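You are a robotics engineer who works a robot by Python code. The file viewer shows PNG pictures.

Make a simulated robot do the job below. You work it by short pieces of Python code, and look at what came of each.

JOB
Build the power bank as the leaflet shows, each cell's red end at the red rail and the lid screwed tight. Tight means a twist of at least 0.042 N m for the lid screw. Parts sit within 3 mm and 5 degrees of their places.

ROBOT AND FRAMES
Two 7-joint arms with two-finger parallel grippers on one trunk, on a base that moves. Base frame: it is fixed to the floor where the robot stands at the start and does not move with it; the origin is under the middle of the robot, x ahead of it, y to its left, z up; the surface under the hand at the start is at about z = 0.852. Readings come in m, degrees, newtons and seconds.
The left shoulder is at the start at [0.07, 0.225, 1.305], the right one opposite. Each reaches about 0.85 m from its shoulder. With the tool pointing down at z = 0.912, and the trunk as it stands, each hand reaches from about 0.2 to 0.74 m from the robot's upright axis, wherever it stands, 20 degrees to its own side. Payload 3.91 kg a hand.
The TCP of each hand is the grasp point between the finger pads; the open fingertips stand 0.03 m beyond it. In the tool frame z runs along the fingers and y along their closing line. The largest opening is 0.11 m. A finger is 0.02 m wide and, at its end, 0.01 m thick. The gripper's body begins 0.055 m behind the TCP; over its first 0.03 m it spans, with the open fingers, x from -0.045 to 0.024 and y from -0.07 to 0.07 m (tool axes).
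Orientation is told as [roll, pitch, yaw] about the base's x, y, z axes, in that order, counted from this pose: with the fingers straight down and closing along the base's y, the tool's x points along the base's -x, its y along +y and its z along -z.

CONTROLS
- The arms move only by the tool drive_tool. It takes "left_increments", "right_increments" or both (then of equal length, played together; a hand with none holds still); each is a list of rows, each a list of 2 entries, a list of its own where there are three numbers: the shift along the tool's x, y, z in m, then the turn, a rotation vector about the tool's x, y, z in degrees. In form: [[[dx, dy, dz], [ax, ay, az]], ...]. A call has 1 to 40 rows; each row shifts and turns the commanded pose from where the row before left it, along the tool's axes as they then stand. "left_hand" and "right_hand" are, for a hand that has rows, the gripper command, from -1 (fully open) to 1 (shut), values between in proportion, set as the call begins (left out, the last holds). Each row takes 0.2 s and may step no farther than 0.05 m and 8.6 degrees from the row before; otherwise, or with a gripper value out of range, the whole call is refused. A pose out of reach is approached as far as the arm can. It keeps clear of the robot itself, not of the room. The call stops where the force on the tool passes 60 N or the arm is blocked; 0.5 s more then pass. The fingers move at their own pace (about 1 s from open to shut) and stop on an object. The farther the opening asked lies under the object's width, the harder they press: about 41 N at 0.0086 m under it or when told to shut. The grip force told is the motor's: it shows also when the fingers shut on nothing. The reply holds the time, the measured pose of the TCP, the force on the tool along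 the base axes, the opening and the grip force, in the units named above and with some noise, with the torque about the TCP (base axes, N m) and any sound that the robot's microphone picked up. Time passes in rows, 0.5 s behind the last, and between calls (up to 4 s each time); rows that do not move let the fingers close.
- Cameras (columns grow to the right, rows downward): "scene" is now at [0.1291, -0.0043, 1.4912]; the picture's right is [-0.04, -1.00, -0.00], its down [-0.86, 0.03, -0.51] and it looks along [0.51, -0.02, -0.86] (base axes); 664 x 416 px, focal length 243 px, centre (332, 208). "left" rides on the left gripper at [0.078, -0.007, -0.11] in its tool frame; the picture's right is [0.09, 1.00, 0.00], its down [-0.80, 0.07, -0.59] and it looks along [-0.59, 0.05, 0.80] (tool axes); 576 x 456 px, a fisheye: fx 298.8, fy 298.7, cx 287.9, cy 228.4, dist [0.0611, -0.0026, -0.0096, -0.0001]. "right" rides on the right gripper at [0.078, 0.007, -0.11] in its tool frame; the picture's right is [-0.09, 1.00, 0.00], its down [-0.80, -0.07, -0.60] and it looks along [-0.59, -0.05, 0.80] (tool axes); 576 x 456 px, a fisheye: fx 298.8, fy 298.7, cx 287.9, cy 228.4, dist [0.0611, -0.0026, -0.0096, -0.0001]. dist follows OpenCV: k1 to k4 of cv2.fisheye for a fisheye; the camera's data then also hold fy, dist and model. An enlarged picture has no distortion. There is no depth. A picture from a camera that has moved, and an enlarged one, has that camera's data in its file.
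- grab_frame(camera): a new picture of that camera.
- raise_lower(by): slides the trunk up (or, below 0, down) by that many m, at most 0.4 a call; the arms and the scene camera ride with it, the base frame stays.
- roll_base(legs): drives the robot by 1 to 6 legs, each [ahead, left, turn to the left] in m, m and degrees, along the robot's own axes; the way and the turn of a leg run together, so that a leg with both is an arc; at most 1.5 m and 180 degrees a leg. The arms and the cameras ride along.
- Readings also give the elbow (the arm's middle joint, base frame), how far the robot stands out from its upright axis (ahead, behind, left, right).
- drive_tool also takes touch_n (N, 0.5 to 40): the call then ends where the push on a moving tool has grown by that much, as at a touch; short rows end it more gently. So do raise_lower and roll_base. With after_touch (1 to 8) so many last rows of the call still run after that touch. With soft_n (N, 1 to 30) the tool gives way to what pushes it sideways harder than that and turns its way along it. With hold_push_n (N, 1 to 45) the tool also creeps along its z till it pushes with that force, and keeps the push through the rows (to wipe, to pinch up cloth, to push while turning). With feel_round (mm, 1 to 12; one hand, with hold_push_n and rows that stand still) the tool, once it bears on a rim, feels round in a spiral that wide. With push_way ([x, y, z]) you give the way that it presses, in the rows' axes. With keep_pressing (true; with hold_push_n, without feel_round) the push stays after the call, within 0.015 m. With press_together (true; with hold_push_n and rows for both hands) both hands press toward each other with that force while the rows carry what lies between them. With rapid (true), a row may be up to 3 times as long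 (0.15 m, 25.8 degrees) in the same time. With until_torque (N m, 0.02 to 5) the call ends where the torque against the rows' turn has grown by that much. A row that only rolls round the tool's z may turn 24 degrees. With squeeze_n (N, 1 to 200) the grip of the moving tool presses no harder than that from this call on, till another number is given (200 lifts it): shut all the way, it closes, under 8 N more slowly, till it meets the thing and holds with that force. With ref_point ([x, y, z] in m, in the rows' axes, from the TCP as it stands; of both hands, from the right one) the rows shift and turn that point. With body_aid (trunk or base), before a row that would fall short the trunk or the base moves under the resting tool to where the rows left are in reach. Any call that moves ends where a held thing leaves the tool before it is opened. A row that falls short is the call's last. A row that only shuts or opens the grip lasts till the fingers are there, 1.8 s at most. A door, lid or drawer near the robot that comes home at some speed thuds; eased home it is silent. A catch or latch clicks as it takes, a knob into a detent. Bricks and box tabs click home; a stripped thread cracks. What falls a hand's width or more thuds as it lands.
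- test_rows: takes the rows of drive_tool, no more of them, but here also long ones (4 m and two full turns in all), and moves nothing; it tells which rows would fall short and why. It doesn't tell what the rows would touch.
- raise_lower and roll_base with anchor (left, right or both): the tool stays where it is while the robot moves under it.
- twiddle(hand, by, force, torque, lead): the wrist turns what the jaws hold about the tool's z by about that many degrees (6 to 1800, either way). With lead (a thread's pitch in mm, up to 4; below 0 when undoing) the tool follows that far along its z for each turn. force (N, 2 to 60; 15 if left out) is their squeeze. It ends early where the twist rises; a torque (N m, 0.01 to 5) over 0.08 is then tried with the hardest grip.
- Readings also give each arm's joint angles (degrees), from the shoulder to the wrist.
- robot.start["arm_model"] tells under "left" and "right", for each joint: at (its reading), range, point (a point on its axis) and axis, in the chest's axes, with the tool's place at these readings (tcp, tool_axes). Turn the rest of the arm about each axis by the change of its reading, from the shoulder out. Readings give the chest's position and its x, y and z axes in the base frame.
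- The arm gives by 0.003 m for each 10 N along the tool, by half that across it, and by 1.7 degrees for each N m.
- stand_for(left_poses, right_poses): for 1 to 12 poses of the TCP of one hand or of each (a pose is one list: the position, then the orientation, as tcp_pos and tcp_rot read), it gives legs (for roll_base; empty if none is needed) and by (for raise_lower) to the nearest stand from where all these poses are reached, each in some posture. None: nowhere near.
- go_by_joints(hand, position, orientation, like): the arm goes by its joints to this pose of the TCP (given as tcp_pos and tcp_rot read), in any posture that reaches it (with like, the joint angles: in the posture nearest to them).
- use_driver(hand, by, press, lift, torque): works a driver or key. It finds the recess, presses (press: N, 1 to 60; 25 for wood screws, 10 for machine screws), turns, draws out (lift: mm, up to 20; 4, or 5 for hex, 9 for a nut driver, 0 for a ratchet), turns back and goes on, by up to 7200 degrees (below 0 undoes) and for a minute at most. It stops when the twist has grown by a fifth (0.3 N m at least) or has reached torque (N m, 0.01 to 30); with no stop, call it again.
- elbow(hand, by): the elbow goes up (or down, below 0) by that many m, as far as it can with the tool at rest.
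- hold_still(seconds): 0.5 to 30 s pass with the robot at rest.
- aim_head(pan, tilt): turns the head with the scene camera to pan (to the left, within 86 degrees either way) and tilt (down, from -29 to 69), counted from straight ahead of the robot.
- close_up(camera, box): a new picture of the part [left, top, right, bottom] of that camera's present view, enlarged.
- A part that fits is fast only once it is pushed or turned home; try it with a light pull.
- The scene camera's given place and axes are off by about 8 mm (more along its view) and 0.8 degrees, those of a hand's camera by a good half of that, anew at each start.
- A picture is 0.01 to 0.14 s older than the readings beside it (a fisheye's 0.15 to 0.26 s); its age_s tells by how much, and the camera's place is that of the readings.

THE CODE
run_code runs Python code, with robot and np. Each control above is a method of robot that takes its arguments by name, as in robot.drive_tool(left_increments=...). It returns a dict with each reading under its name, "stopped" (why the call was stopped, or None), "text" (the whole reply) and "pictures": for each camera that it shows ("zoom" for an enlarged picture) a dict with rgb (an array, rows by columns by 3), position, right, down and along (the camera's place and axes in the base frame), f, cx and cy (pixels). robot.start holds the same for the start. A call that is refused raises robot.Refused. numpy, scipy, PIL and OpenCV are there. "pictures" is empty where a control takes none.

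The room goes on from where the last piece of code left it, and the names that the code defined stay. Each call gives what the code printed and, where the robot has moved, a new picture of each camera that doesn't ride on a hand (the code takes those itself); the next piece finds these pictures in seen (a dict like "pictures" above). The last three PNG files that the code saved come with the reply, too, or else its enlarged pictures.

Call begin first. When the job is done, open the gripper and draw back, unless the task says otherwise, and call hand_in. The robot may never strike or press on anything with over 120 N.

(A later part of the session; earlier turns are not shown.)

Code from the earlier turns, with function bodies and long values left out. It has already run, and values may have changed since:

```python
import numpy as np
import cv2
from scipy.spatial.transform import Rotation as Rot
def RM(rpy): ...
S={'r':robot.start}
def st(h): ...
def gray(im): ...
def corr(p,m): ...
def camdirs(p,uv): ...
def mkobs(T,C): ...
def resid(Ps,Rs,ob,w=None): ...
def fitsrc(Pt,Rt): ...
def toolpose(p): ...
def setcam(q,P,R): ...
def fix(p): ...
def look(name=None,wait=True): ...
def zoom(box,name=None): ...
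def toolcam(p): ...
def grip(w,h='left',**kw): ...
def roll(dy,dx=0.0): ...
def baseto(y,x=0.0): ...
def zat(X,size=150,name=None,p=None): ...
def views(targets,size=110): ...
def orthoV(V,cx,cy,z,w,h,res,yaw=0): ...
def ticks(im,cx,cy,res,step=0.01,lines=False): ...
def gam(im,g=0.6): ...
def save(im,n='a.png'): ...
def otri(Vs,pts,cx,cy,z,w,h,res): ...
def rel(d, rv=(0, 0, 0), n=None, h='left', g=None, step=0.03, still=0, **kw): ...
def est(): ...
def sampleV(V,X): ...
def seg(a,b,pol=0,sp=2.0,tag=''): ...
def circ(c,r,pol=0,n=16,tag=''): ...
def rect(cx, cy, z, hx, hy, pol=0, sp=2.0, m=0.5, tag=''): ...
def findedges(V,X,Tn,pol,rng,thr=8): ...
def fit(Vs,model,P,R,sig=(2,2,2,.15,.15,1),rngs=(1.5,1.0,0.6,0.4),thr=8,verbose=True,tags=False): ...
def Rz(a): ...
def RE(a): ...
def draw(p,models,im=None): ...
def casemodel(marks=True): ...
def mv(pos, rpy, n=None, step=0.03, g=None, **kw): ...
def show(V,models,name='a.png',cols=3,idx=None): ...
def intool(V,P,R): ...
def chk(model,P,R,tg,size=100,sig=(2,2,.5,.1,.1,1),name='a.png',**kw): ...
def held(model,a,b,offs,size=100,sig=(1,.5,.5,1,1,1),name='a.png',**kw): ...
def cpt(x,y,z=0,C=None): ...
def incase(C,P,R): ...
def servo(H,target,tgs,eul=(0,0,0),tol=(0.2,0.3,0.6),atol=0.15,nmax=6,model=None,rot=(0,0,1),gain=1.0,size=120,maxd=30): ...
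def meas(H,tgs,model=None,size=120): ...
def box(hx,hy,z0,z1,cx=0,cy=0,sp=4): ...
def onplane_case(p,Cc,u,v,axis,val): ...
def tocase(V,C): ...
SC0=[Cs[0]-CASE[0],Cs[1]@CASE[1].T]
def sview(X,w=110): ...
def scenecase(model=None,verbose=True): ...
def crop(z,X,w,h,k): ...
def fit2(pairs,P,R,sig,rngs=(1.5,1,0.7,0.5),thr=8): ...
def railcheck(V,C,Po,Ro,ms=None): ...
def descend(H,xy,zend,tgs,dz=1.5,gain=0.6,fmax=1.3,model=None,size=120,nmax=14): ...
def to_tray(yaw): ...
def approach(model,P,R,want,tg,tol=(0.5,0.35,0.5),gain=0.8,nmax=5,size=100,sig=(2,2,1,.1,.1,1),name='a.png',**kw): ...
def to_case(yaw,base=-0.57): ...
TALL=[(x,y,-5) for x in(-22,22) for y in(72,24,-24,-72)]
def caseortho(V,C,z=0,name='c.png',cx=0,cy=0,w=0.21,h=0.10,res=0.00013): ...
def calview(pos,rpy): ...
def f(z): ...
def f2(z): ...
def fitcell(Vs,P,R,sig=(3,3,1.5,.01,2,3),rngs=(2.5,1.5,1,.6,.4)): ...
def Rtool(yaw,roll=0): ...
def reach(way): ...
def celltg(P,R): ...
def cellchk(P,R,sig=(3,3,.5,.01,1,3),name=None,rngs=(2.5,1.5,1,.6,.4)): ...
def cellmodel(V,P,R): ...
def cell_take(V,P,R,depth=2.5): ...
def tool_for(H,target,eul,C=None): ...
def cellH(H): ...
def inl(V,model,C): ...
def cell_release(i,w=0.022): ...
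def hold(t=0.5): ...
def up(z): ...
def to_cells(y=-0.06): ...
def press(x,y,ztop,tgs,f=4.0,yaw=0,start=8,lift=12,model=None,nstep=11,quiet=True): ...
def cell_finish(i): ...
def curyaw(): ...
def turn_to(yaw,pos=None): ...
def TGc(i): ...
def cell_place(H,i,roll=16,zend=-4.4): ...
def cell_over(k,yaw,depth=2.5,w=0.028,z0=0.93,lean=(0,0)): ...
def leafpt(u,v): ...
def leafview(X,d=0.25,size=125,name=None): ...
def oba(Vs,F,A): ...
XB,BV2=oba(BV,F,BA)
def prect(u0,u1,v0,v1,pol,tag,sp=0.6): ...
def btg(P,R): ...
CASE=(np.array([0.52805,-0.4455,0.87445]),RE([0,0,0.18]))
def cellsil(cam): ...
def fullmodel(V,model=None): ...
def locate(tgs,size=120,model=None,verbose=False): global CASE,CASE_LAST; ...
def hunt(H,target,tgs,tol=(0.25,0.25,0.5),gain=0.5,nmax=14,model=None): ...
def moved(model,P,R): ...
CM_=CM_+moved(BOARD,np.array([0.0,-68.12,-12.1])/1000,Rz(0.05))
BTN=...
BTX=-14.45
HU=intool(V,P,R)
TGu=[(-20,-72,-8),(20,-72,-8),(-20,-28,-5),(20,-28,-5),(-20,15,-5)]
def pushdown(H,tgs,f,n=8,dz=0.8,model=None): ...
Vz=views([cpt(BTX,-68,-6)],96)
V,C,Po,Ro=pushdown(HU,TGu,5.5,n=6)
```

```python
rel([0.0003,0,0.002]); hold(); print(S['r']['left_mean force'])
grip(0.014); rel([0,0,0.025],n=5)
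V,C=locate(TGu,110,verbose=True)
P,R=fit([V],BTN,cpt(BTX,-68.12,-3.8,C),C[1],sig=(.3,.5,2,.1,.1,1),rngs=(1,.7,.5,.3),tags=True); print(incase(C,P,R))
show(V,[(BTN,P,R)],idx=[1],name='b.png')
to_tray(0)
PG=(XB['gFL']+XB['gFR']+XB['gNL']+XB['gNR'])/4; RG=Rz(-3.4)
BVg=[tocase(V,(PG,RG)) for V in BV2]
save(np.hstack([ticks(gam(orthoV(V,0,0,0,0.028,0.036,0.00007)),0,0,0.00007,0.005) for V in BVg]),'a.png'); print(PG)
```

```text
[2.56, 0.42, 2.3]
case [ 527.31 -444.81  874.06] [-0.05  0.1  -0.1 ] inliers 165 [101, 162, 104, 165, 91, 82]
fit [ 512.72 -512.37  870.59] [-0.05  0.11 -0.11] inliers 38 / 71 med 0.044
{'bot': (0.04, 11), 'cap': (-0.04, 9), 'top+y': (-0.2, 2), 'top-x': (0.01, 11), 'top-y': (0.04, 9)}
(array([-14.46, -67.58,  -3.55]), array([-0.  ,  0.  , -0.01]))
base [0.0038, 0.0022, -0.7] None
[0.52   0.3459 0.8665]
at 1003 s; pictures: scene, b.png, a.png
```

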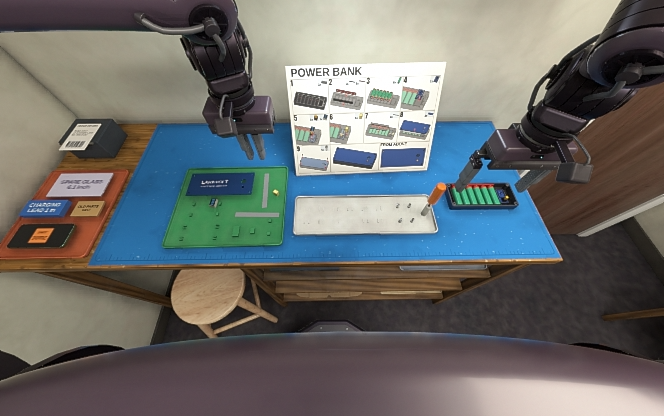

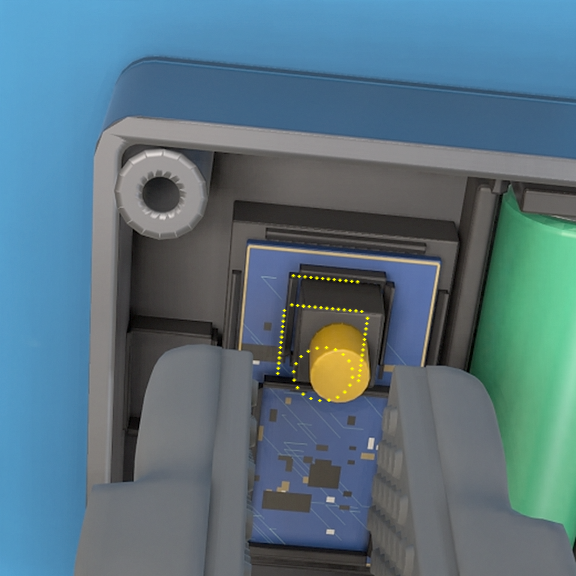

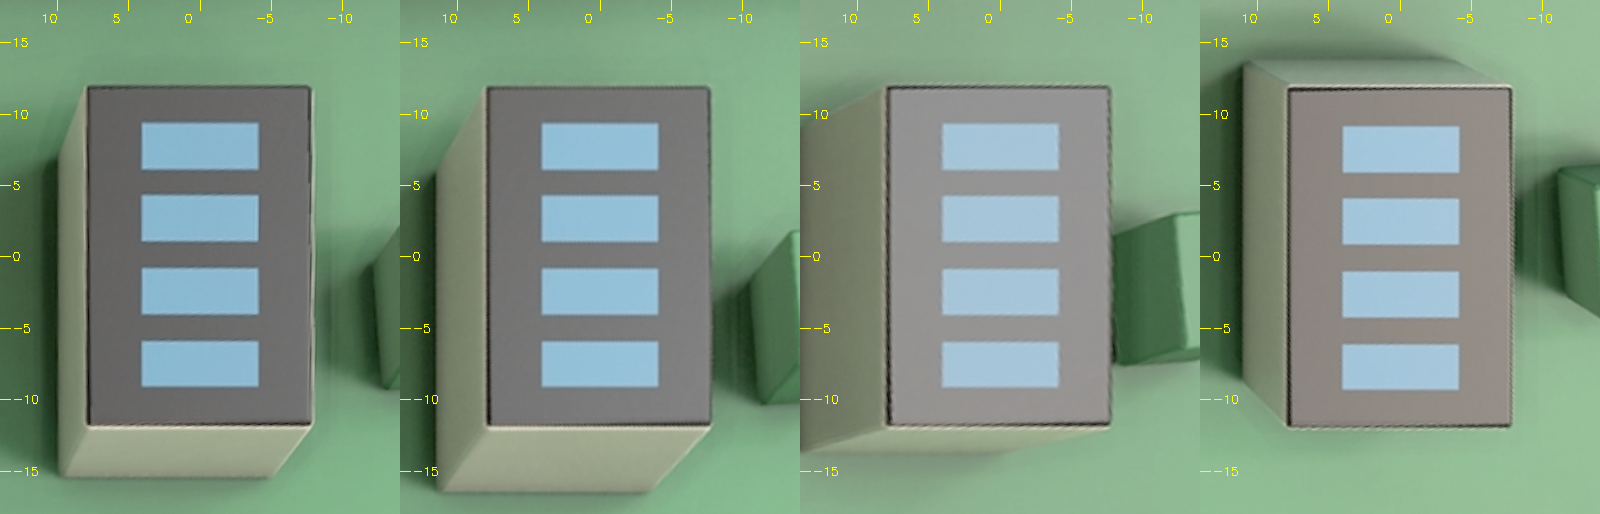

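```python
GAUGE=sum([rect(x-0.1,0,0,1.63,4.08,1,0.7,0.3,'bar') for x in(7.7,2.65,-2.45,-7.5)],[])
PG=PG+RG@np.array([0.0001,0,0])
fit(BV2,GAUGE,PG,RG,sig=(1,1,1,.3,.3,2),rngs=(.7,.5,.3),tags=True)
grip(0.024)
mv([0.52,0.346,1.0],[0,0,-3.4]); mv(PG+[0,0,0.042],[0,0,-3.4],step=0.015)
kwg=dict(sig=(2,2,2,.1,.1,2),rngs=(1.2,1,.7,.5,.3))
V,P,R=chk(GAUGE,PG,RG,[PG],96,tags=True,**kwg)
V,P,R=approach(GAUGE,P,R,(0,0,26.6),[PG],tol=(0.8,0.45,0.5),gain=0.6,nmax=6,size=96,**kwg)
```

```text
fit [520.05 345.98 866.83] [ 0.01  0.02 -3.43] inliers 480 / 480 med 0.042
{'bar+x': (0.05, 176), 'bar+y': (0.0, 64), 'bar-x': (0.03, 176), 'bar-y': (0.01, 64)}
fit [519.62 346.17 866.38] [ 0.   -0.   -3.38] inliers 120 / 120 med 0.007
{'bar+x': (0.02, 44), 'bar+y': (0.0, 16), 'bar-x': (0.01, 44), 'bar-y': (-0.0, 16)}
hand [522.  346.3 906.6] [-0.18  0.11 -3.22] obj in tool [ 2.25 -0.16 40.27] F [0.15, 0.55, 0.14] open 0.0235
hand [522.  346.3 906.8] [-0.18  0.1  -3.22] obj in tool [ 2.38 -0.29 40.39] F [-0.4, -0.06, -0.09] open 0.0235
    obj [519.5 346.1 866.4] [-0.   -0.   -3.42]
hand [521.8 347.2 895. ] [-0.15  0.18 -3.2 ] obj in tool [ 1.29 -0.54 27.7 ] F [-0.11, 0.44, -0.12] open 0.0235
    obj [520.4 346.6 867.3] [ 0.   -0.   -3.38]
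hand [519.6 346.5 893.6] [-0.18  0.08 -3.25] obj in tool [ 0.48  0.33 26.9 ] F [0.09, -0.3, -0.19] open 0.0235
    obj [519.1 346.7 866.7] [ 0.   -0.   -3.45]
at 1013 s; pictures: scene, a.png
```

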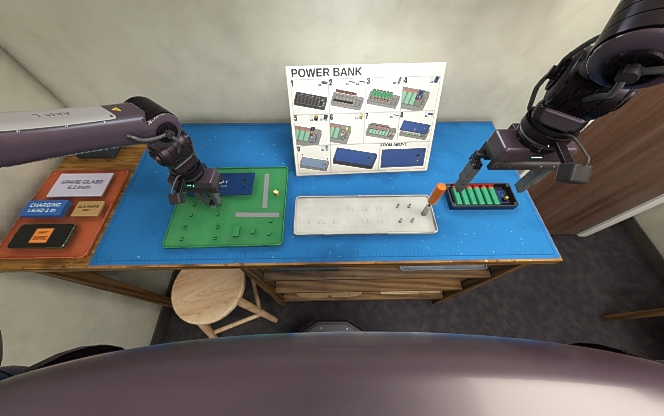

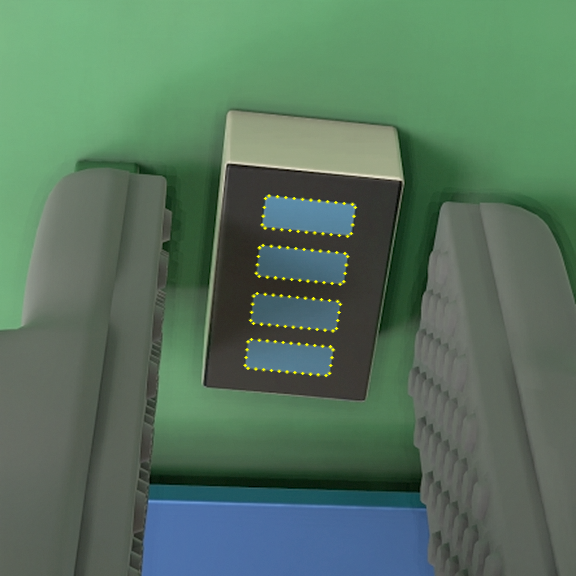

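```python
grip(0.0,squeeze_n=15); st('left')
V,P,R=chk(GAUGE,P,R,[PG],96,name=None,**kwg); HG=intool(V,P,R)
rel([0,0,0.005],n=3); rel([0,0,0.03],n=4)
kwh=dict(sig=(1,1,1,.3,.3,1),rngs=(.7,.5,.3))
V,P,R=held(GAUGE,*HG,[[0,0,0]],96,name=None,**kwh); HG=intool(V,P,R)
to_case(0,-0.60)
def relocate(tgs=None,size=115):
    global CASE
    V=views([cpt(*t) for t in (TALL if tgs is None else tgs)],size); model=fullmodel(V); cand=[]
    for dx in(-2.5,0,2.5):
        for dy in(-2.5,0,2.5):
            for da in(-1,0,1):
                C=fit([V],model,CASE[0]+np.array([dx,dy,0])/1000,Rz(da)@CASE[1],sig=(3,3,.5,.1,.1,2),rngs=(2,1.5,1,.6,.4),verbose=False); cand.append((inl(V,model,C),C))
    cand.sort(key=lambda t:-t[0]); k,C=cand[0]; print('relocate',[c[0] for c in cand[:8]],(C[0]*1000).round(2),Rot.from_matrix(C[1]).as_euler('xyz',degrees=True).round(2))
    CASE=(np.r_[C[0][:2],0.5*(C[0][2]+CASE[0][2])],Rz(Rot.from_matrix(C[1]).as_euler('xyz',degrees=True)[2])); S['model']=model
    return V,C
mv(cpt(35,-30,110),[0,0,0]); mv(cpt(35,-30,65),[0,0,0])
V,C=relocate(); show(V,[(S['model'],*C)],idx=[1,3,4,5,7,8])
```

```text
left t 1014.1 pos [0.5203, 0.3458, 0.8941] rot [0.3, -0.1, -3.3] F [0.1, 0.2, 0.6] T [0.0, 0.0, 0.02] open 0.0153 grip 12.0 stopped None
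fit [519.97 346.2  866.97] [-0.   -0.   -2.68] inliers 120 / 120 med 0.011
hand [520.2 346.  894.3] [ 0.28 -0.01 -3.31] obj in tool [ 0.2   0.05 27.29] F [-0.08, 0.13, 0.39] open 0.0153
fit [520.6  346.63 902.01] [-0.   -0.07 -2.56] inliers 120 / 120 med 0.016
hand [520.8 346.4 929.3] [ 0.29 -0.05 -3.2 ] obj in tool [ 0.2   0.06 27.3 ] F [0.18, -0.07, 0.06] open 0.0153
base [0.0029, -0.5989, 0.3] None
relocate [639, 639, 639, 638, 638, 638, 638, 638] [ 527.3  -444.1   874.77] [-0.04  0.1  -0.11]
at 1029 s; pictures: scene, a.png
```

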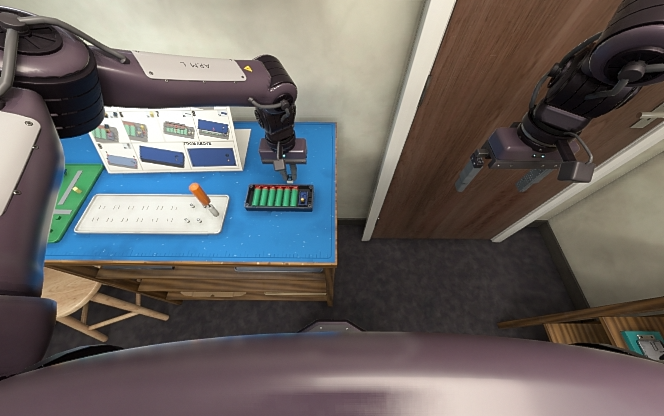

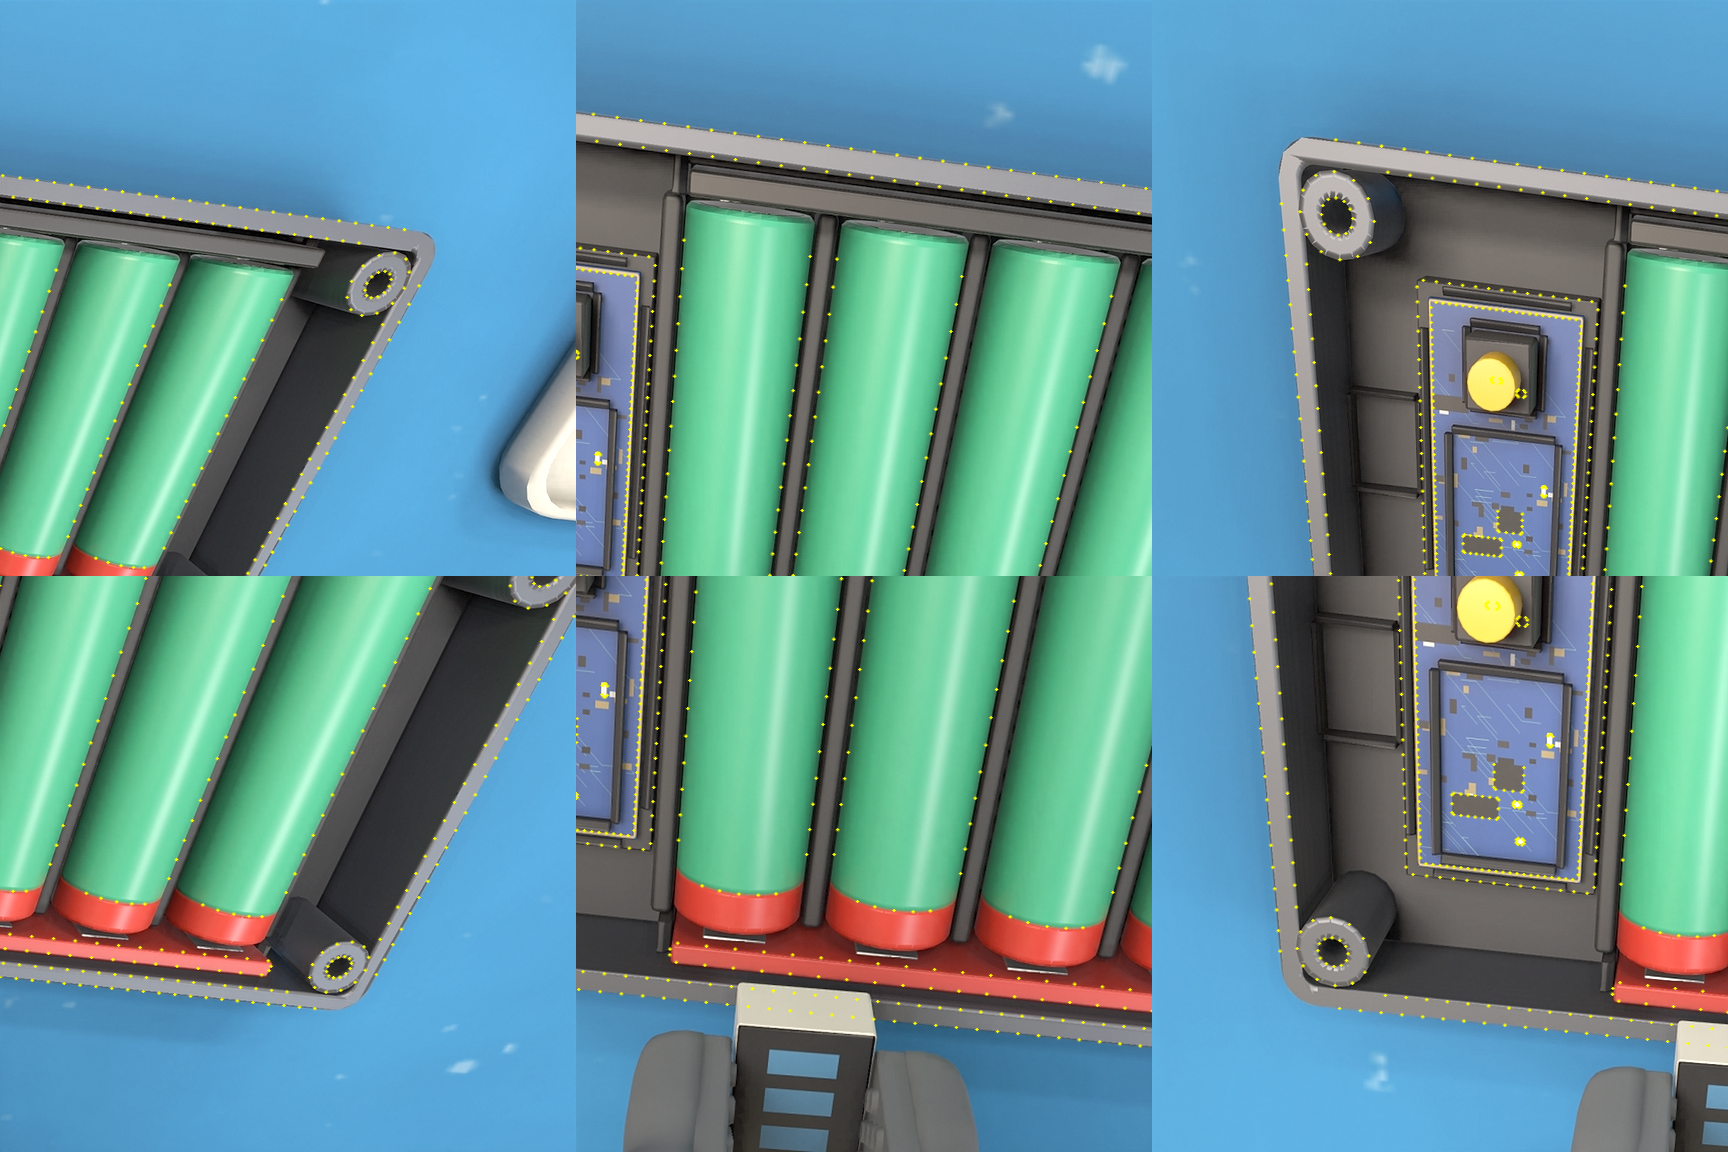

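```python
GX=8.2
CM_=[m for m in CM_ if not (m[3] in('Bw+x','Bw-x','Bw+y','Bw-y') and m[0][0]<-0.005)]+circ([BTX,-68.12,3.8],3.47,1,16,'cap')
Pt,Rt=tool_for(HG,(GX,-68.12,21),(0,0,0)); mv(Pt+[0,0,0.01],Rt); mv(Pt,Rt,step=0.012)
V,P,R=held(GAUGE,*HG,[[0,0,0]],96,name=None,**kwh); HG=intool(V,P,R)
V,C,Po,Ro=servo(HG,(GX,-68.12,18),TGu,rot=(1,1,1),gain=0.7,tol=(0.6,0.6,3.5),atol=0.3,nmax=4,size=110)
V,C,Po,Ro=descend(HG,(GX,-68.12),3.5,TGu,dz=2.5,gain=0.55,fmax=0.9,size=110)
V,C,Po,Ro,ok=hunt(HG,(GX,-68.12,2.9),TGu,tol=(0.25,0.25,0.6))
V,C,Po,Ro=descend(HG,(GX,-68.12),-0.8,TGu,dz=1.5,gain=0.3,fmax=0.9,size=110)
Vz=views([cpt(GX,-68,-4)],96); save(cv2.resize(draw(Vz[1],[(GAUGE,Po,Ro),(S['model'],*C)]),None,fx=1.6,fy=1.6,interpolation=cv2.INTER_CUBIC),'a.png')
```

```text
fit [ 536.1  -512.    894.55] [-0.21 -0.01 -0.28] inliers 120 / 120 med 0.013
hand [ 536.2 -512.1  921.9] [ 0.09 -0.01 -0.84] obj in tool [ 0.16  0.06 27.36] F [-0.02, 0.11, -0.29] open 0.0153
0 obj [  8.34 -68.6   19.89] [-0.23 -0.03 -0.2 ] case dev [0.5 0.6 0.1] F [-0.13, 0.15, -0.39]
0 obj [  8.27 -68.65  19.94] [-0.2  -0.02 -0.22] case dev [ 0.4  0.6 -0. ] F [0.22, -0.16, -0.06]
1 obj [  7.65 -68.67  17.86] [-0.23 -0.06 -0.22] case dev [-0.2  0.4 -0.8] F [-0.13, -0.1, -0.29]
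2 obj [  7.85 -67.61  15.05] [-0.23 -0.03 -0.21] case dev [ 0.4  0.4 -0.3] F [0.43, 0.22, -0.35]
3 obj [  8.97 -68.56  12.36] [-0.21  0.01 -0.21] case dev [1.1 1.1 0.5] F [-0.11, 0.14, -0.07]
4 obj [  9.29 -68.62   9.61] [-0.17 -0.02 -0.22] case dev [0.4 1.1 0.1] F [0.1, 0.01, -0.12]
5 obj [  8.1  -68.61   7.45] [-0.21 -0.03 -0.2 ] case dev [0.6 0.4 0.2] F [0.09, 0.1, -0.31]
6 obj [  8.59 -68.49   4.63] [-0.18 -0.   -0.19] case dev [-0.  -0.3 -0.2] F [-0.08, 0.0, -0.09]
7 obj [  7.79 -67.46   3.86] [-0.17 -0.01 -0.19] case dev [0.4 0.4 0.1] F [-0.48, 0.33, 0.07]
0 [  7.76 -67.46   3.96] [-0.16 -0.03 -0.2 ] [-0.29, 0.38, 0.11]
1 [  7.99 -67.44   3.14] [-0.19 -0.09 -0.2 ] [-0.17, -0.28, -0.14]
2 [  8.03 -67.42   3.16] [-0.18 -0.1  -0.2 ] [-0.39, -0.02, 0.04]
3 [  8.22 -68.41   3.57] [-0.18 -0.03 -0.2 ] [-0.3, -0.12, -0.46]
4 [  8.23 -68.43   3.6 ] [-0.18 -0.04 -0.2 ] [0.07, -0.23, 0.1]
5 [  8.4  -68.41   2.83] [-0.21 -0.06 -0.22] [-0.28, 0.1, 0.2]
6 [  8.43 -68.4    2.87] [-0.21 -0.07 -0.22] [-0.31, 0.04, 0.03]
7 [  8.64 -67.33   2.05] [-0.22 -0.08 -0.21] [0.17, 0.4, -0.26]
8 [  8.15 -68.18   2.58] [-0.22 -0.13 -0.21] [-0.18, 0.16, 0.05]
0 obj [  8.14 -68.15   2.59] [-0.24 -0.11 -0.21] case dev [-0.2  0.1 -0.2] F [0.04, 0.31, -0.03]
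1 obj [  8.48 -68.11   1.4 ] [-0.16 -0.04 -0.19] case dev [-0.3  0.1 -0.1] F [-0.12, -0.03, 0.1]
2 obj [  8.28 -68.09  -0.65] [-0.24 -0.11 -0.18] case dev [ 0.4  0.  -0.1] F [1.09, 0.39, 0.05]
at 1051 s; pictures: scene, a.png
```

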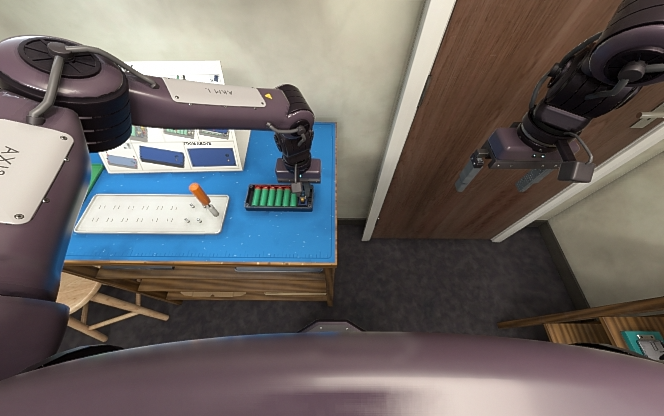

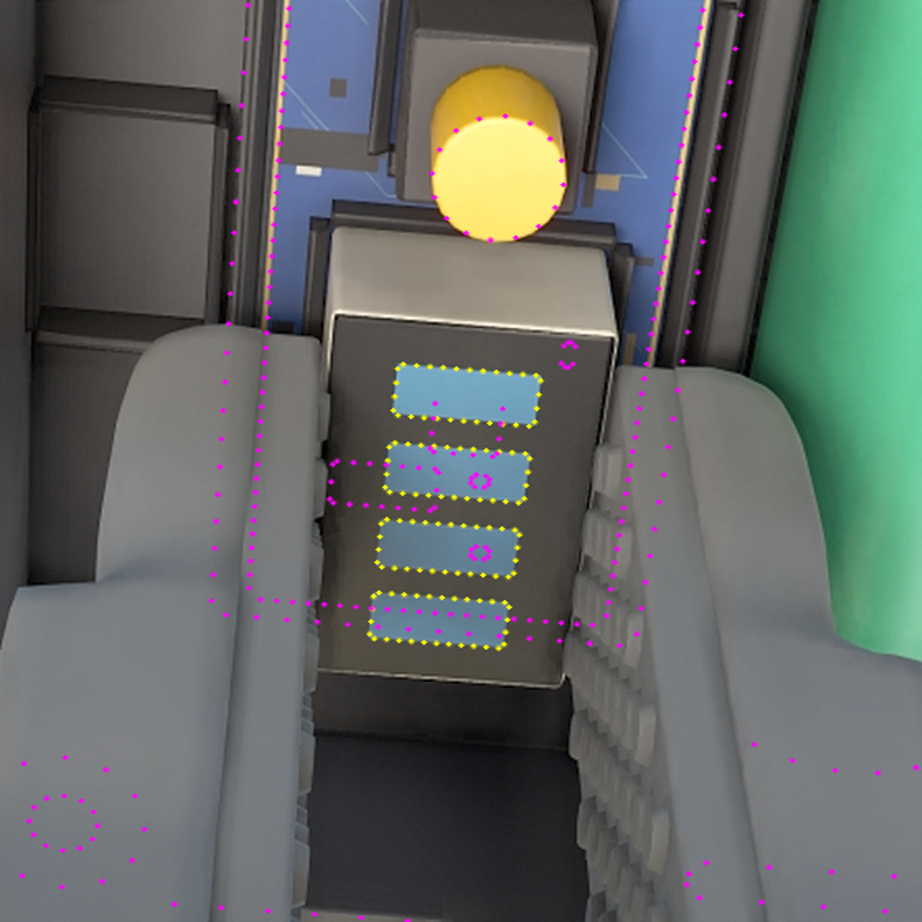

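```python
grip(0.0195); rel([0,0,0.015],n=4); grip(0.0,squeeze_n=10)
press(GX,-68.12,-0.7,TGu,f=6,start=8,lift=25);
grip(0.07)
mv(cpt(30,-60,55),[0,0,0])
V,C=locate(TGu,110,verbose=True)
P,R=fit([V],GAUGE,cpt(GX,-68.12,-0.7,C),C[1],sig=(1,1,1,1,1,1),rngs=(1,.7,.5,.3)); print(incase(C,P,R))
caseortho(V,C,-12.1,'a.png',0,-0.072,0.06,0.085,0.0001);
```

```text
0 obj [  8.7  -69.01   6.44] [-0.03 -0.18 -0.2 ] case dev [-0.5 -0.1  0.5] F [0.12, 0.51, 0.46]
1 obj [  9.11 -68.95   4.3 ] [-0.01 -0.22 -0.18] case dev [-0.4  0.   0.4] F [0.01, -0.26, 0.51]
2 obj [  8.27 -67.92   3.58] [-0.09 -0.23 -0.2 ] case dev [-0.1 -0.2  0.4] F [0.24, -0.21, -0.21]
  >> heard: snap
[(906.7, 0.17), (905.4, -0.03), (904.6, 0.04), (904.9, -0.25), (903.7, 0.42), (903.7, 4.46), (903.7, 6.44)]
pressed at [  7.65 -67.31  -0.77] F [-1.02, 0.44, 6.64]
case [ 527.9  -443.24  874.01] [ 0.04  0.08 -0.06] inliers 436 [433, 433, 436, 435, 184, 435]
fit [ 535.92 -511.38  873.31] [ 0.03 -0.04  0.04] inliers 120 / 120 med 0.004
(array([  8.09, -68.14,  -0.63]), array([-0.01, -0.12,  0.11]))
at 1068 s; pictures: scene, a.png
```

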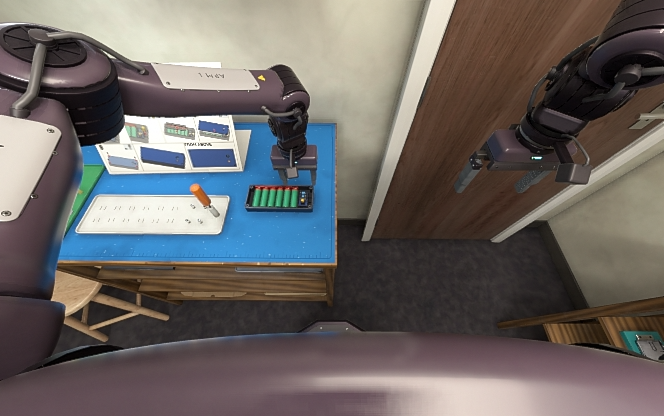

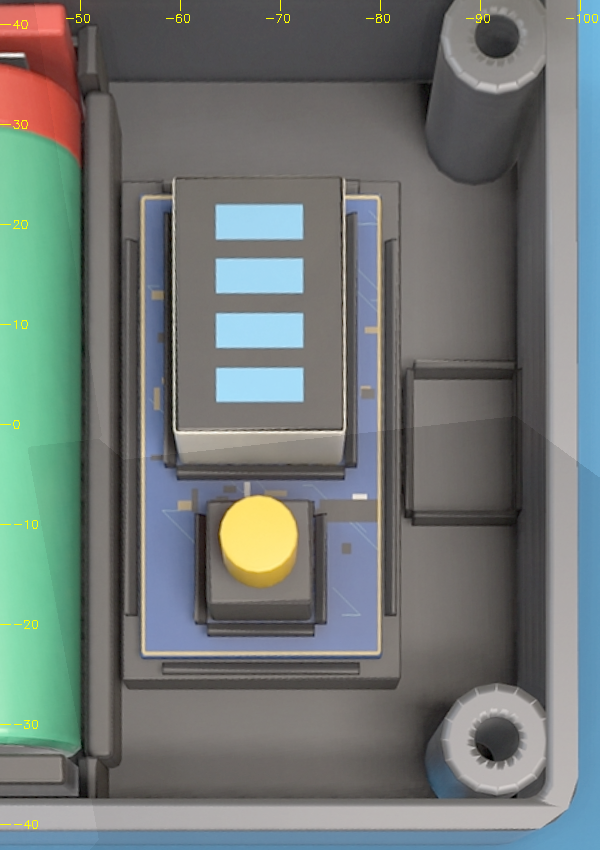

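```python
CM_=[m for m in CM_ if not (m[3][:2] in('Bw','Bd'))]+moved(GAUGE,np.array([8.1,-68.13,-0.65])/1000,Rz(0.05))
to_tray(0); grip(0.07)
KV=[]; KT=[[0.556,0.167,0.862]]
for pos,yaw in(([0.55,0.18,0.94],0),([0.545,0.185,0.935],-60),([0.535,0.16,0.935],-120),([0.52,0.15,0.935],-185)):
    turn_to(yaw,pos) if abs(yaw-curyaw())>30 else mv(pos,[0,0,yaw]); KV.append(views(KT,96))
KA=(0.556,0.167,0.865,0.04,0.04,0.00009)
save(np.hstack([ticks(orthoV(V,*KA),KA[0],KA[1],KA[5]) for V in KV]),'a.png')
for V in KV: print(V[0]['position'])
```

```text
base [-0.0034, -0.0006, 0.9] None
[0.4667 0.1685 1.0566]
[0.4968 0.2493 1.0471]
[0.5652 0.235  1.0495]
[0.6016 0.1552 1.0474]
at 1087 s; pictures: scene, a.png
```

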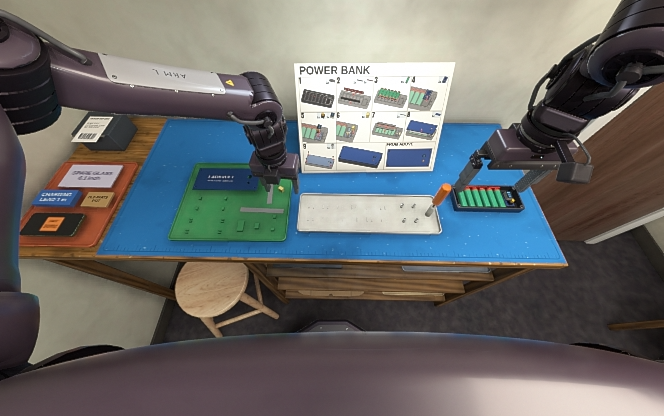

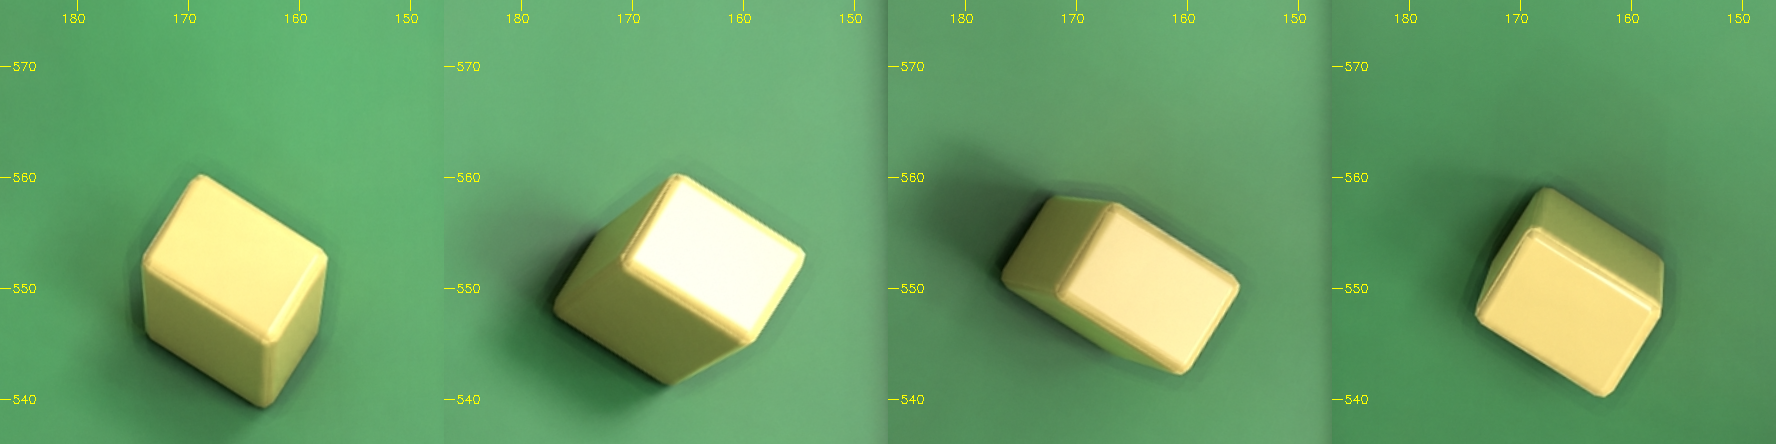

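```python
F=dict(A=[(201,176),(233,175),(226,204),(203,228)],B=[(327,257),(360,254),(351,284),(329,311)],C=[(270,343),(305,343),(294,374),(273,396)],D=[(143,262),(178,260),(168,292),(144,314)],
Db=[(147,335),(111,309),(115,277),None],Cb=[(264,407),(224,385),None,None],Ab=[None,None,(165,197),(215,187)])
XK,KV2=oba(KV,F,KA)
PK=(XK['A']+XK['B']+XK['C']+XK['D'])/4; ex=(XK['A']+XK['D']-XK['B']-XK['C'])/2; ey=(XK['D']+XK['C']-XK['A']-XK['B'])/2
print(PK,np.linalg.norm(ex),np.linalg.norm(ey),np.degrees(np.arctan2(ex[1],ex[0])))
```

```text
A [557.5  168.66 871.03] 0.13
B [550.46 157.72 871.18] 0.24
C [542.84 162.62 871.16] 0.16
D [549.97 173.71 871.27] 0.16
Db [549.92 173.61 856.27] 0.2
Cb [542.93 162.76 856.15] 0.13
Ab [557.52 168.67 855.79] 0.04
[0.5502 0.1657 0.8712] 0.01309590844757806 0.00906615581288782 57.24104620958572
at 1087 s; pictures: none, as the robot has not moved
```

```python
RK=Rz(57.24-180)
def boxmodel(V,P,R,hx,hy,h,r=0.7):
    # silhouette of a box with rounded edges; origin at the middle of its top
    o=R.T@(V[0]['position']-P)*1000; m=[]; c=0.3*r
    vis={(0,1):o[0]>hx,(0,-1):o[0]<-hx,(1,1):o[1]>hy,(1,-1):o[1]<-hy}
    for s in(1,-1):
        z=-h+c if vis[(0,s)] else -c; m+=seg([s*(hx-c),-hy+1.3,z],[s*(hx-c),hy-1.3,z],0,0.6,'x%+d%s'%(s,'b' if z<-1 else 't'))
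        z=-h+c if vis[(1,s)] else -c; m+=seg([-hx+1.3,s*(hy-c),z],[hx-1.3,s*(hy-c),z],0,0.6,'y%+d%s'%(s,'b' if z<-1 else 't'))
    for sx in(1,-1):
        for sy in(1,-1):
            if vis[(0,sx)]!=vis[(1,sy)]: m+=seg([sx*(hx-c),sy*(hy-c),-1.3],[sx*(hx-c),sy*(hy-c),-h+1.3],0,0.8,'v')
    return m
def kcost(d):
    E=[]
    for V in KV2:
        P=PK+d[3:6]/1000; R=Rz(d[6])@RK; mod=boxmodel(V,P,R,*d[:3]); X=P+np.array([m[0] for m in mod])@R.T
        n,off,ok=findedges(V,X,np.array([m[1] for m in mod])@R.T,np.zeros(len(mod)),0.0006,15); tg=np.array([m[3] for m in mod])
        E+=[np.median(off[ok&(tg==t)])*1000 if (ok&(tg==t)).any() else 0 for t in sorted(set(tg))]
    return np.array(E)
d=np.array([6.85,4.8,15.4,0,0,0.1,0.])
for it in range(4):
    e=kcost(d); J=np.stack([(kcost(d+0.15*np.eye(7)[i])-e)/0.15 for i in range(7)],1); d=d-np.linalg.lstsq(np.r_[J,np.eye(7)*.05],np.r_[e,np.zeros(7)],rcond=None)[0]
print(d,kcost(d).round(2)); KD=d[:3].copy(); PK=PK+d[3:6]/1000; RK=Rz(d[6])@RK
RrelK=RE([30,0,0])@RM([0,0,-90])
cornerK=np.array([0,-0.0002,-0.0042]); cornerT=np.array([-0.010,0,0.030])
RtK=RK@RrelK; PtK=PK+RK@cornerK-RtK@cornerT
wantK=RtK.T@(PK-PtK)*1000; print(wantK)
grip(0.023)
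t=reach([(PtK+[0,0,0.05],RtK),(PtK,RtK)]); print(t)
def kchk(P,R,sig=(2,2,.3,.1,.1,2),name=None,rngs=(1.5,1,.6,.4)):
    V=views([P-R[:,2]*0.005],96); P1,R1=fit2([(V,boxmodel(V,P,R,*KD))],P,R,sig,rngs,15); a,b=intool(V,P1,R1)
    print('   in tool',(a*1000).round(2),'F',S['r'].get('left_mean force'),'open',S['r']['left_opening'])
    if name: show(V,[(boxmodel(V,P1,R1,*KD),P1,R1)],name)
    return V,P1,R1
if 'every row' in t:
    mv(PtK+[0,0,0.05],RtK); mv(PtK+[0,0,0.012],RtK,step=0.01); V,P,R=kchk(PK,RK,name='a.png')
```

```text
[ 7.1079  5.0733 15.2154  0.0699  0.1128  0.2505  1.0885] [ 0.05 -0.04 -0.   -0.02  0.05 -0.14 -0.06 -0.01 -0.05 -0.01  0.   -0.   -0.01  0.09 -0.11  0.1  -0.06  0.07  0.01 -0.05]
[-7.7268 -0.     26.4627]
every row is in reach
fit2 [548.79 165.27 871.4 ] [   0.01   -0.   -121.99] {'v': (-0.07, 31), 'x+1t': (0.02, 13), 'x-1b': (0.27, 13), 'y+1b': (0.27, 20), 'y-1t': (-0.03, 20)}
   in tool [-13.97  -1.34  35.92] F [0.0, -0.14, 0.14] open 0.0253
at 1095 s; pictures: scene, a.png
```

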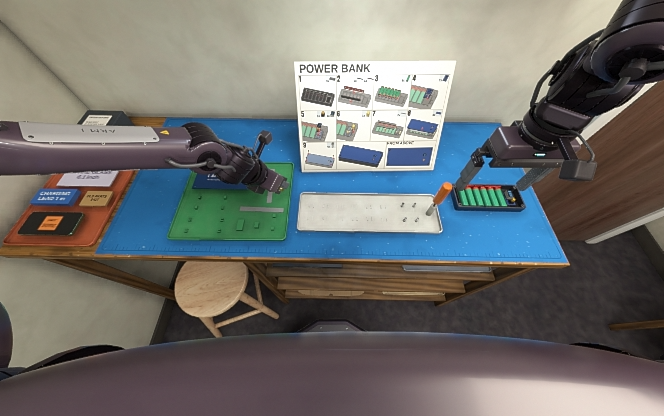

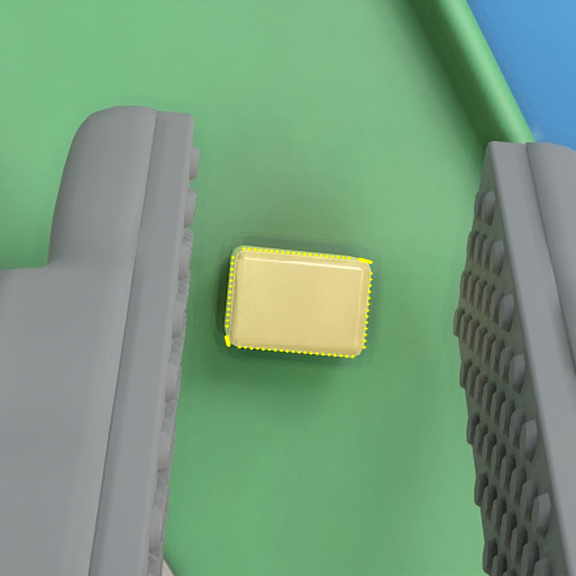

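```python
KD=np.array([7.0,4.97,15.1]); P0k,R0k=PK,R
for i in range(6):
    dd=intool(V,P,R)[0]*1000-wantK; dw=V[0]['Rt']@dd
    if np.all(abs(dw)<(0.5,0.5,0.6)): break
    rel(dw*np.where(abs(dw)>3,0.95,0.6)/1000,step=0.004); V,P,R=kchk(np.r_[0.5*(P[:2]+PK[:2]),PK[2]],R0k)
grip(0.0,squeeze_n=12); st('left')
V,P,R=kchk(P,R); HK=intool(V,P,R)
rel([0,0,0.005],n=3); rel([0,0,0.025],n=4)
p=look(); V,P,R=kchk(p['P']+p['Rt']@HK[0],p['Rt']@HK[1],sig=(1,1,.3,1,1,2),name='a.png',rngs=(1,.6,.4)); HK=intool(V,P,R)
SV=sview(P+SC0[0],w=60); save(cv2.resize(gam(SV[0]['rgb'],0.7),None,fx=2,fy=2,interpolation=cv2.INTER_CUBIC),'b.png')
```

```text
fit2 [549.9  166.17 871.46] [   0.02    0.   -123.26] {'v': (0.04, 31), 'x+1t': (-0.1, 13), 'x-1b': (0.28, 13), 'y+1b': (0.08, 20), 'y-1t': (-0.43, 20)}
   in tool [-8.11  0.12 26.01] F [-0.25, 0.27, -0.26] open 0.0251
fit2 [548.98 165.31 871.46] [   0.02    0.   -122.99] {'v': (0.03, 31), 'x+1t': (-0.11, 13), 'x-1b': (0.26, 13), 'y+1b': (0.04, 20), 'y-1t': (-0.42, 20)}
   in tool [-7.38  0.02 26.83] F [-0.34, -0.29, 0.19] open 0.0251
left t 1100.9 pos [0.5447, 0.1701, 0.8983] rot [0.2, 29.9, 148.1] F [0.2, 1.0, 0.3] T [-0.01, -0.01, -0.02] open 0.0133 grip 10.8 stopped None
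fit2 [549.11 164.35 871.46] [   0.02   -0.   -122.82] {'v': (0.01, 27), 'x+1t': (0.14, 13), 'x-1b': (0.0, 4), 'y+1b': (0.05, 20), 'y-1t': (-0.44, 9)}
   in tool [-7.91  0.65 27.06] F [0.26, -0.24, 0.29] open 0.0132
fit2 [549.04 165.84 899.89] [   1.68    0.55 -121.96] {'v': (0.13, 30), 'x+1t': (-0.03, 13), 'x-1b': (0.06, 5), 'y+1b': (0.06, 20), 'y-1t': (-0.07, 20)}
   in tool [-8.2   0.83 26.72] F [0.31, 0.03, 0.05] open 0.0132
at 1105 s; pictures: scene, a.png, b.png
```

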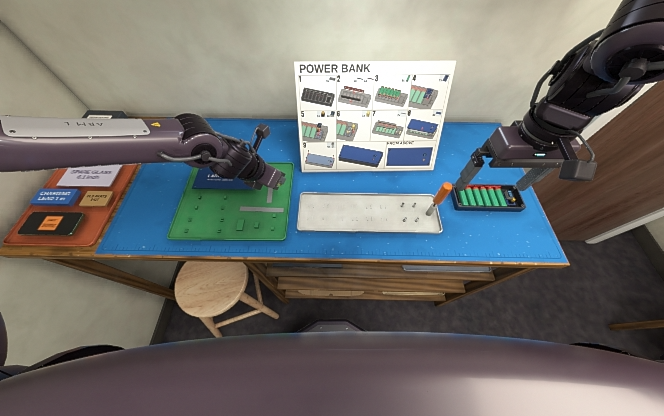

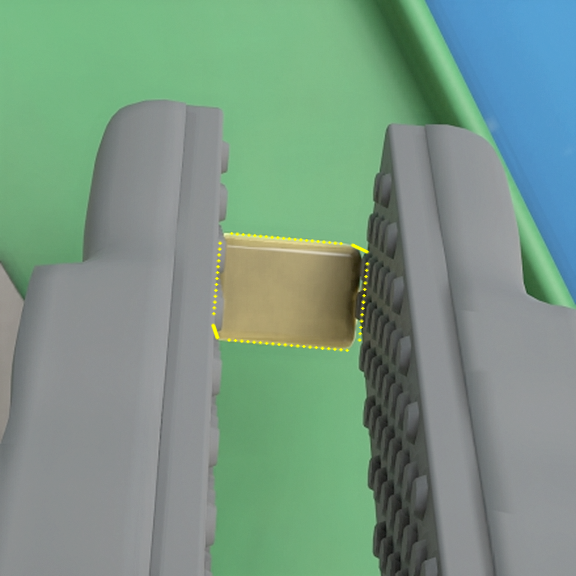

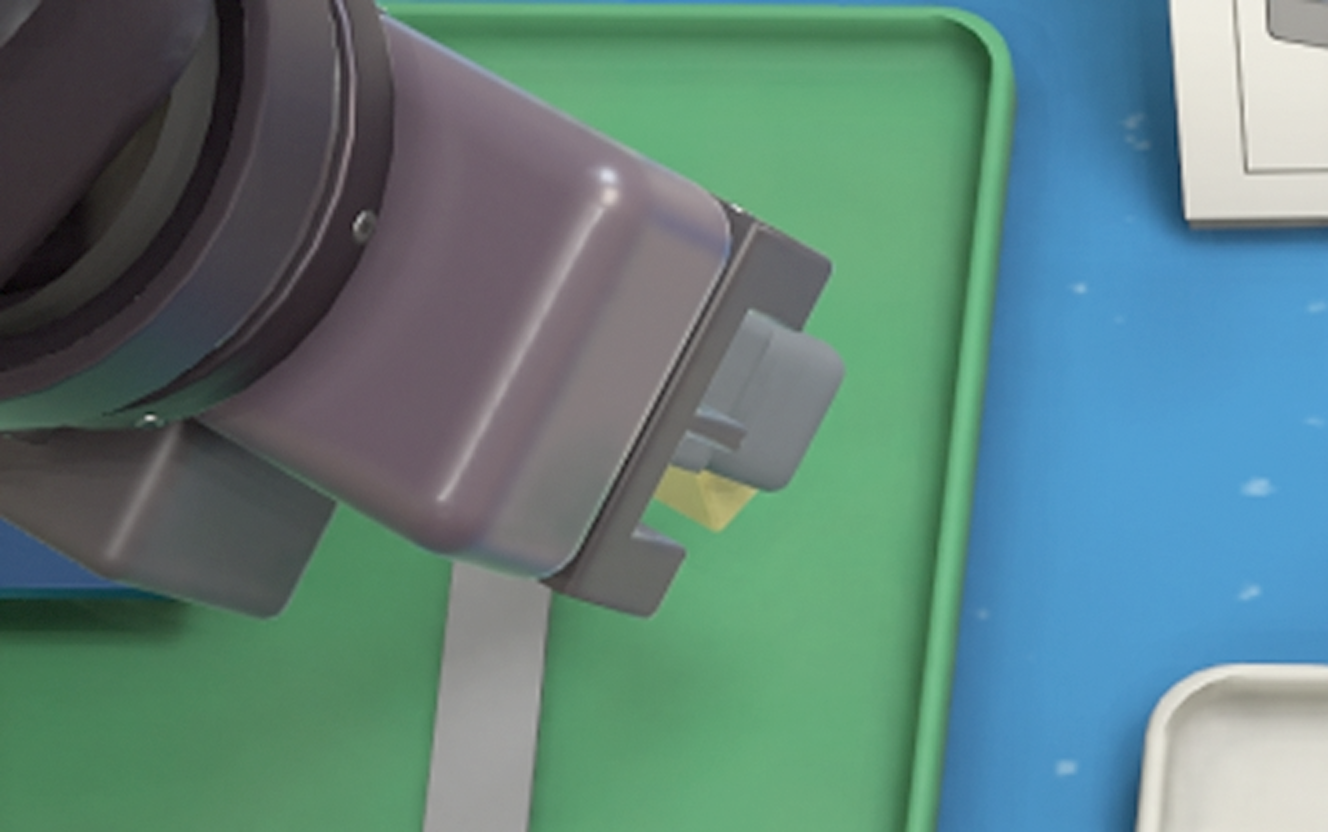

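```python
HK=(np.array([-0.0080,0,0.0269]),RrelK.T)
up(0.99); mv([0.52,0.16,1.03],[0,0,-212]); turn_to(-90,[0.50,0.14,1.10]); baseto(-0.80)
KY=-89.3
Pt,Rt=tool_for(HK,(-0.1,KY,22),(0,0,0))
t=reach([(Pt+[0,0,0.08],Rt),(Pt-[0,0,0.028],Rt)]); print(t)
if 'every row' in t:
    mv(Pt+[0,0,0.08],Rt); mv(Pt,Rt,step=0.012)
    TGk=[(-22,-80,-5),(22,-80,-5),(-22,-35,-5),(22,-35,-5),(0,-89,-10)]
    V,C=locate(TGk,110,verbose=True); p=V[0]; Po,Ro=p['P']+p['Rt']@HK[0],p['Rt']@HK[1]; print(incase(C,Po,Ro),tocase(V,C)[0]['position'])
    POCK=rect(-0.1,KY,-17.5,7.4,5.4,0,0.8,0.3,'pk')
    show(V,[(S['model'],*C),(boxmodel(V,Po,Ro,*KD),Po,Ro),(POCK,*C)],idx=[1,2,5])
    SV=sview(Po+SC0[0],w=60); save(cv2.resize(gam(SV[0]['rgb'],0.7),None,fx=2,fy=2,interpolation=cv2.INTER_CUBIC),'b.png')
```

```text
base [0.0016, -0.8117, 0.7] None
every row is in reach
case [ 527.96 -443.84  874.03] [ 0.02  0.01 -0.14] inliers 386 [386, 386, 384, 383, 253, 385]
(array([  0.08, -89.53,  24.33]), array([-0.  , -0.06, -0.02])) [-0.0116 -0.0826  0.1917]
at 1121 s; pictures: scene, a.png, b.png
```

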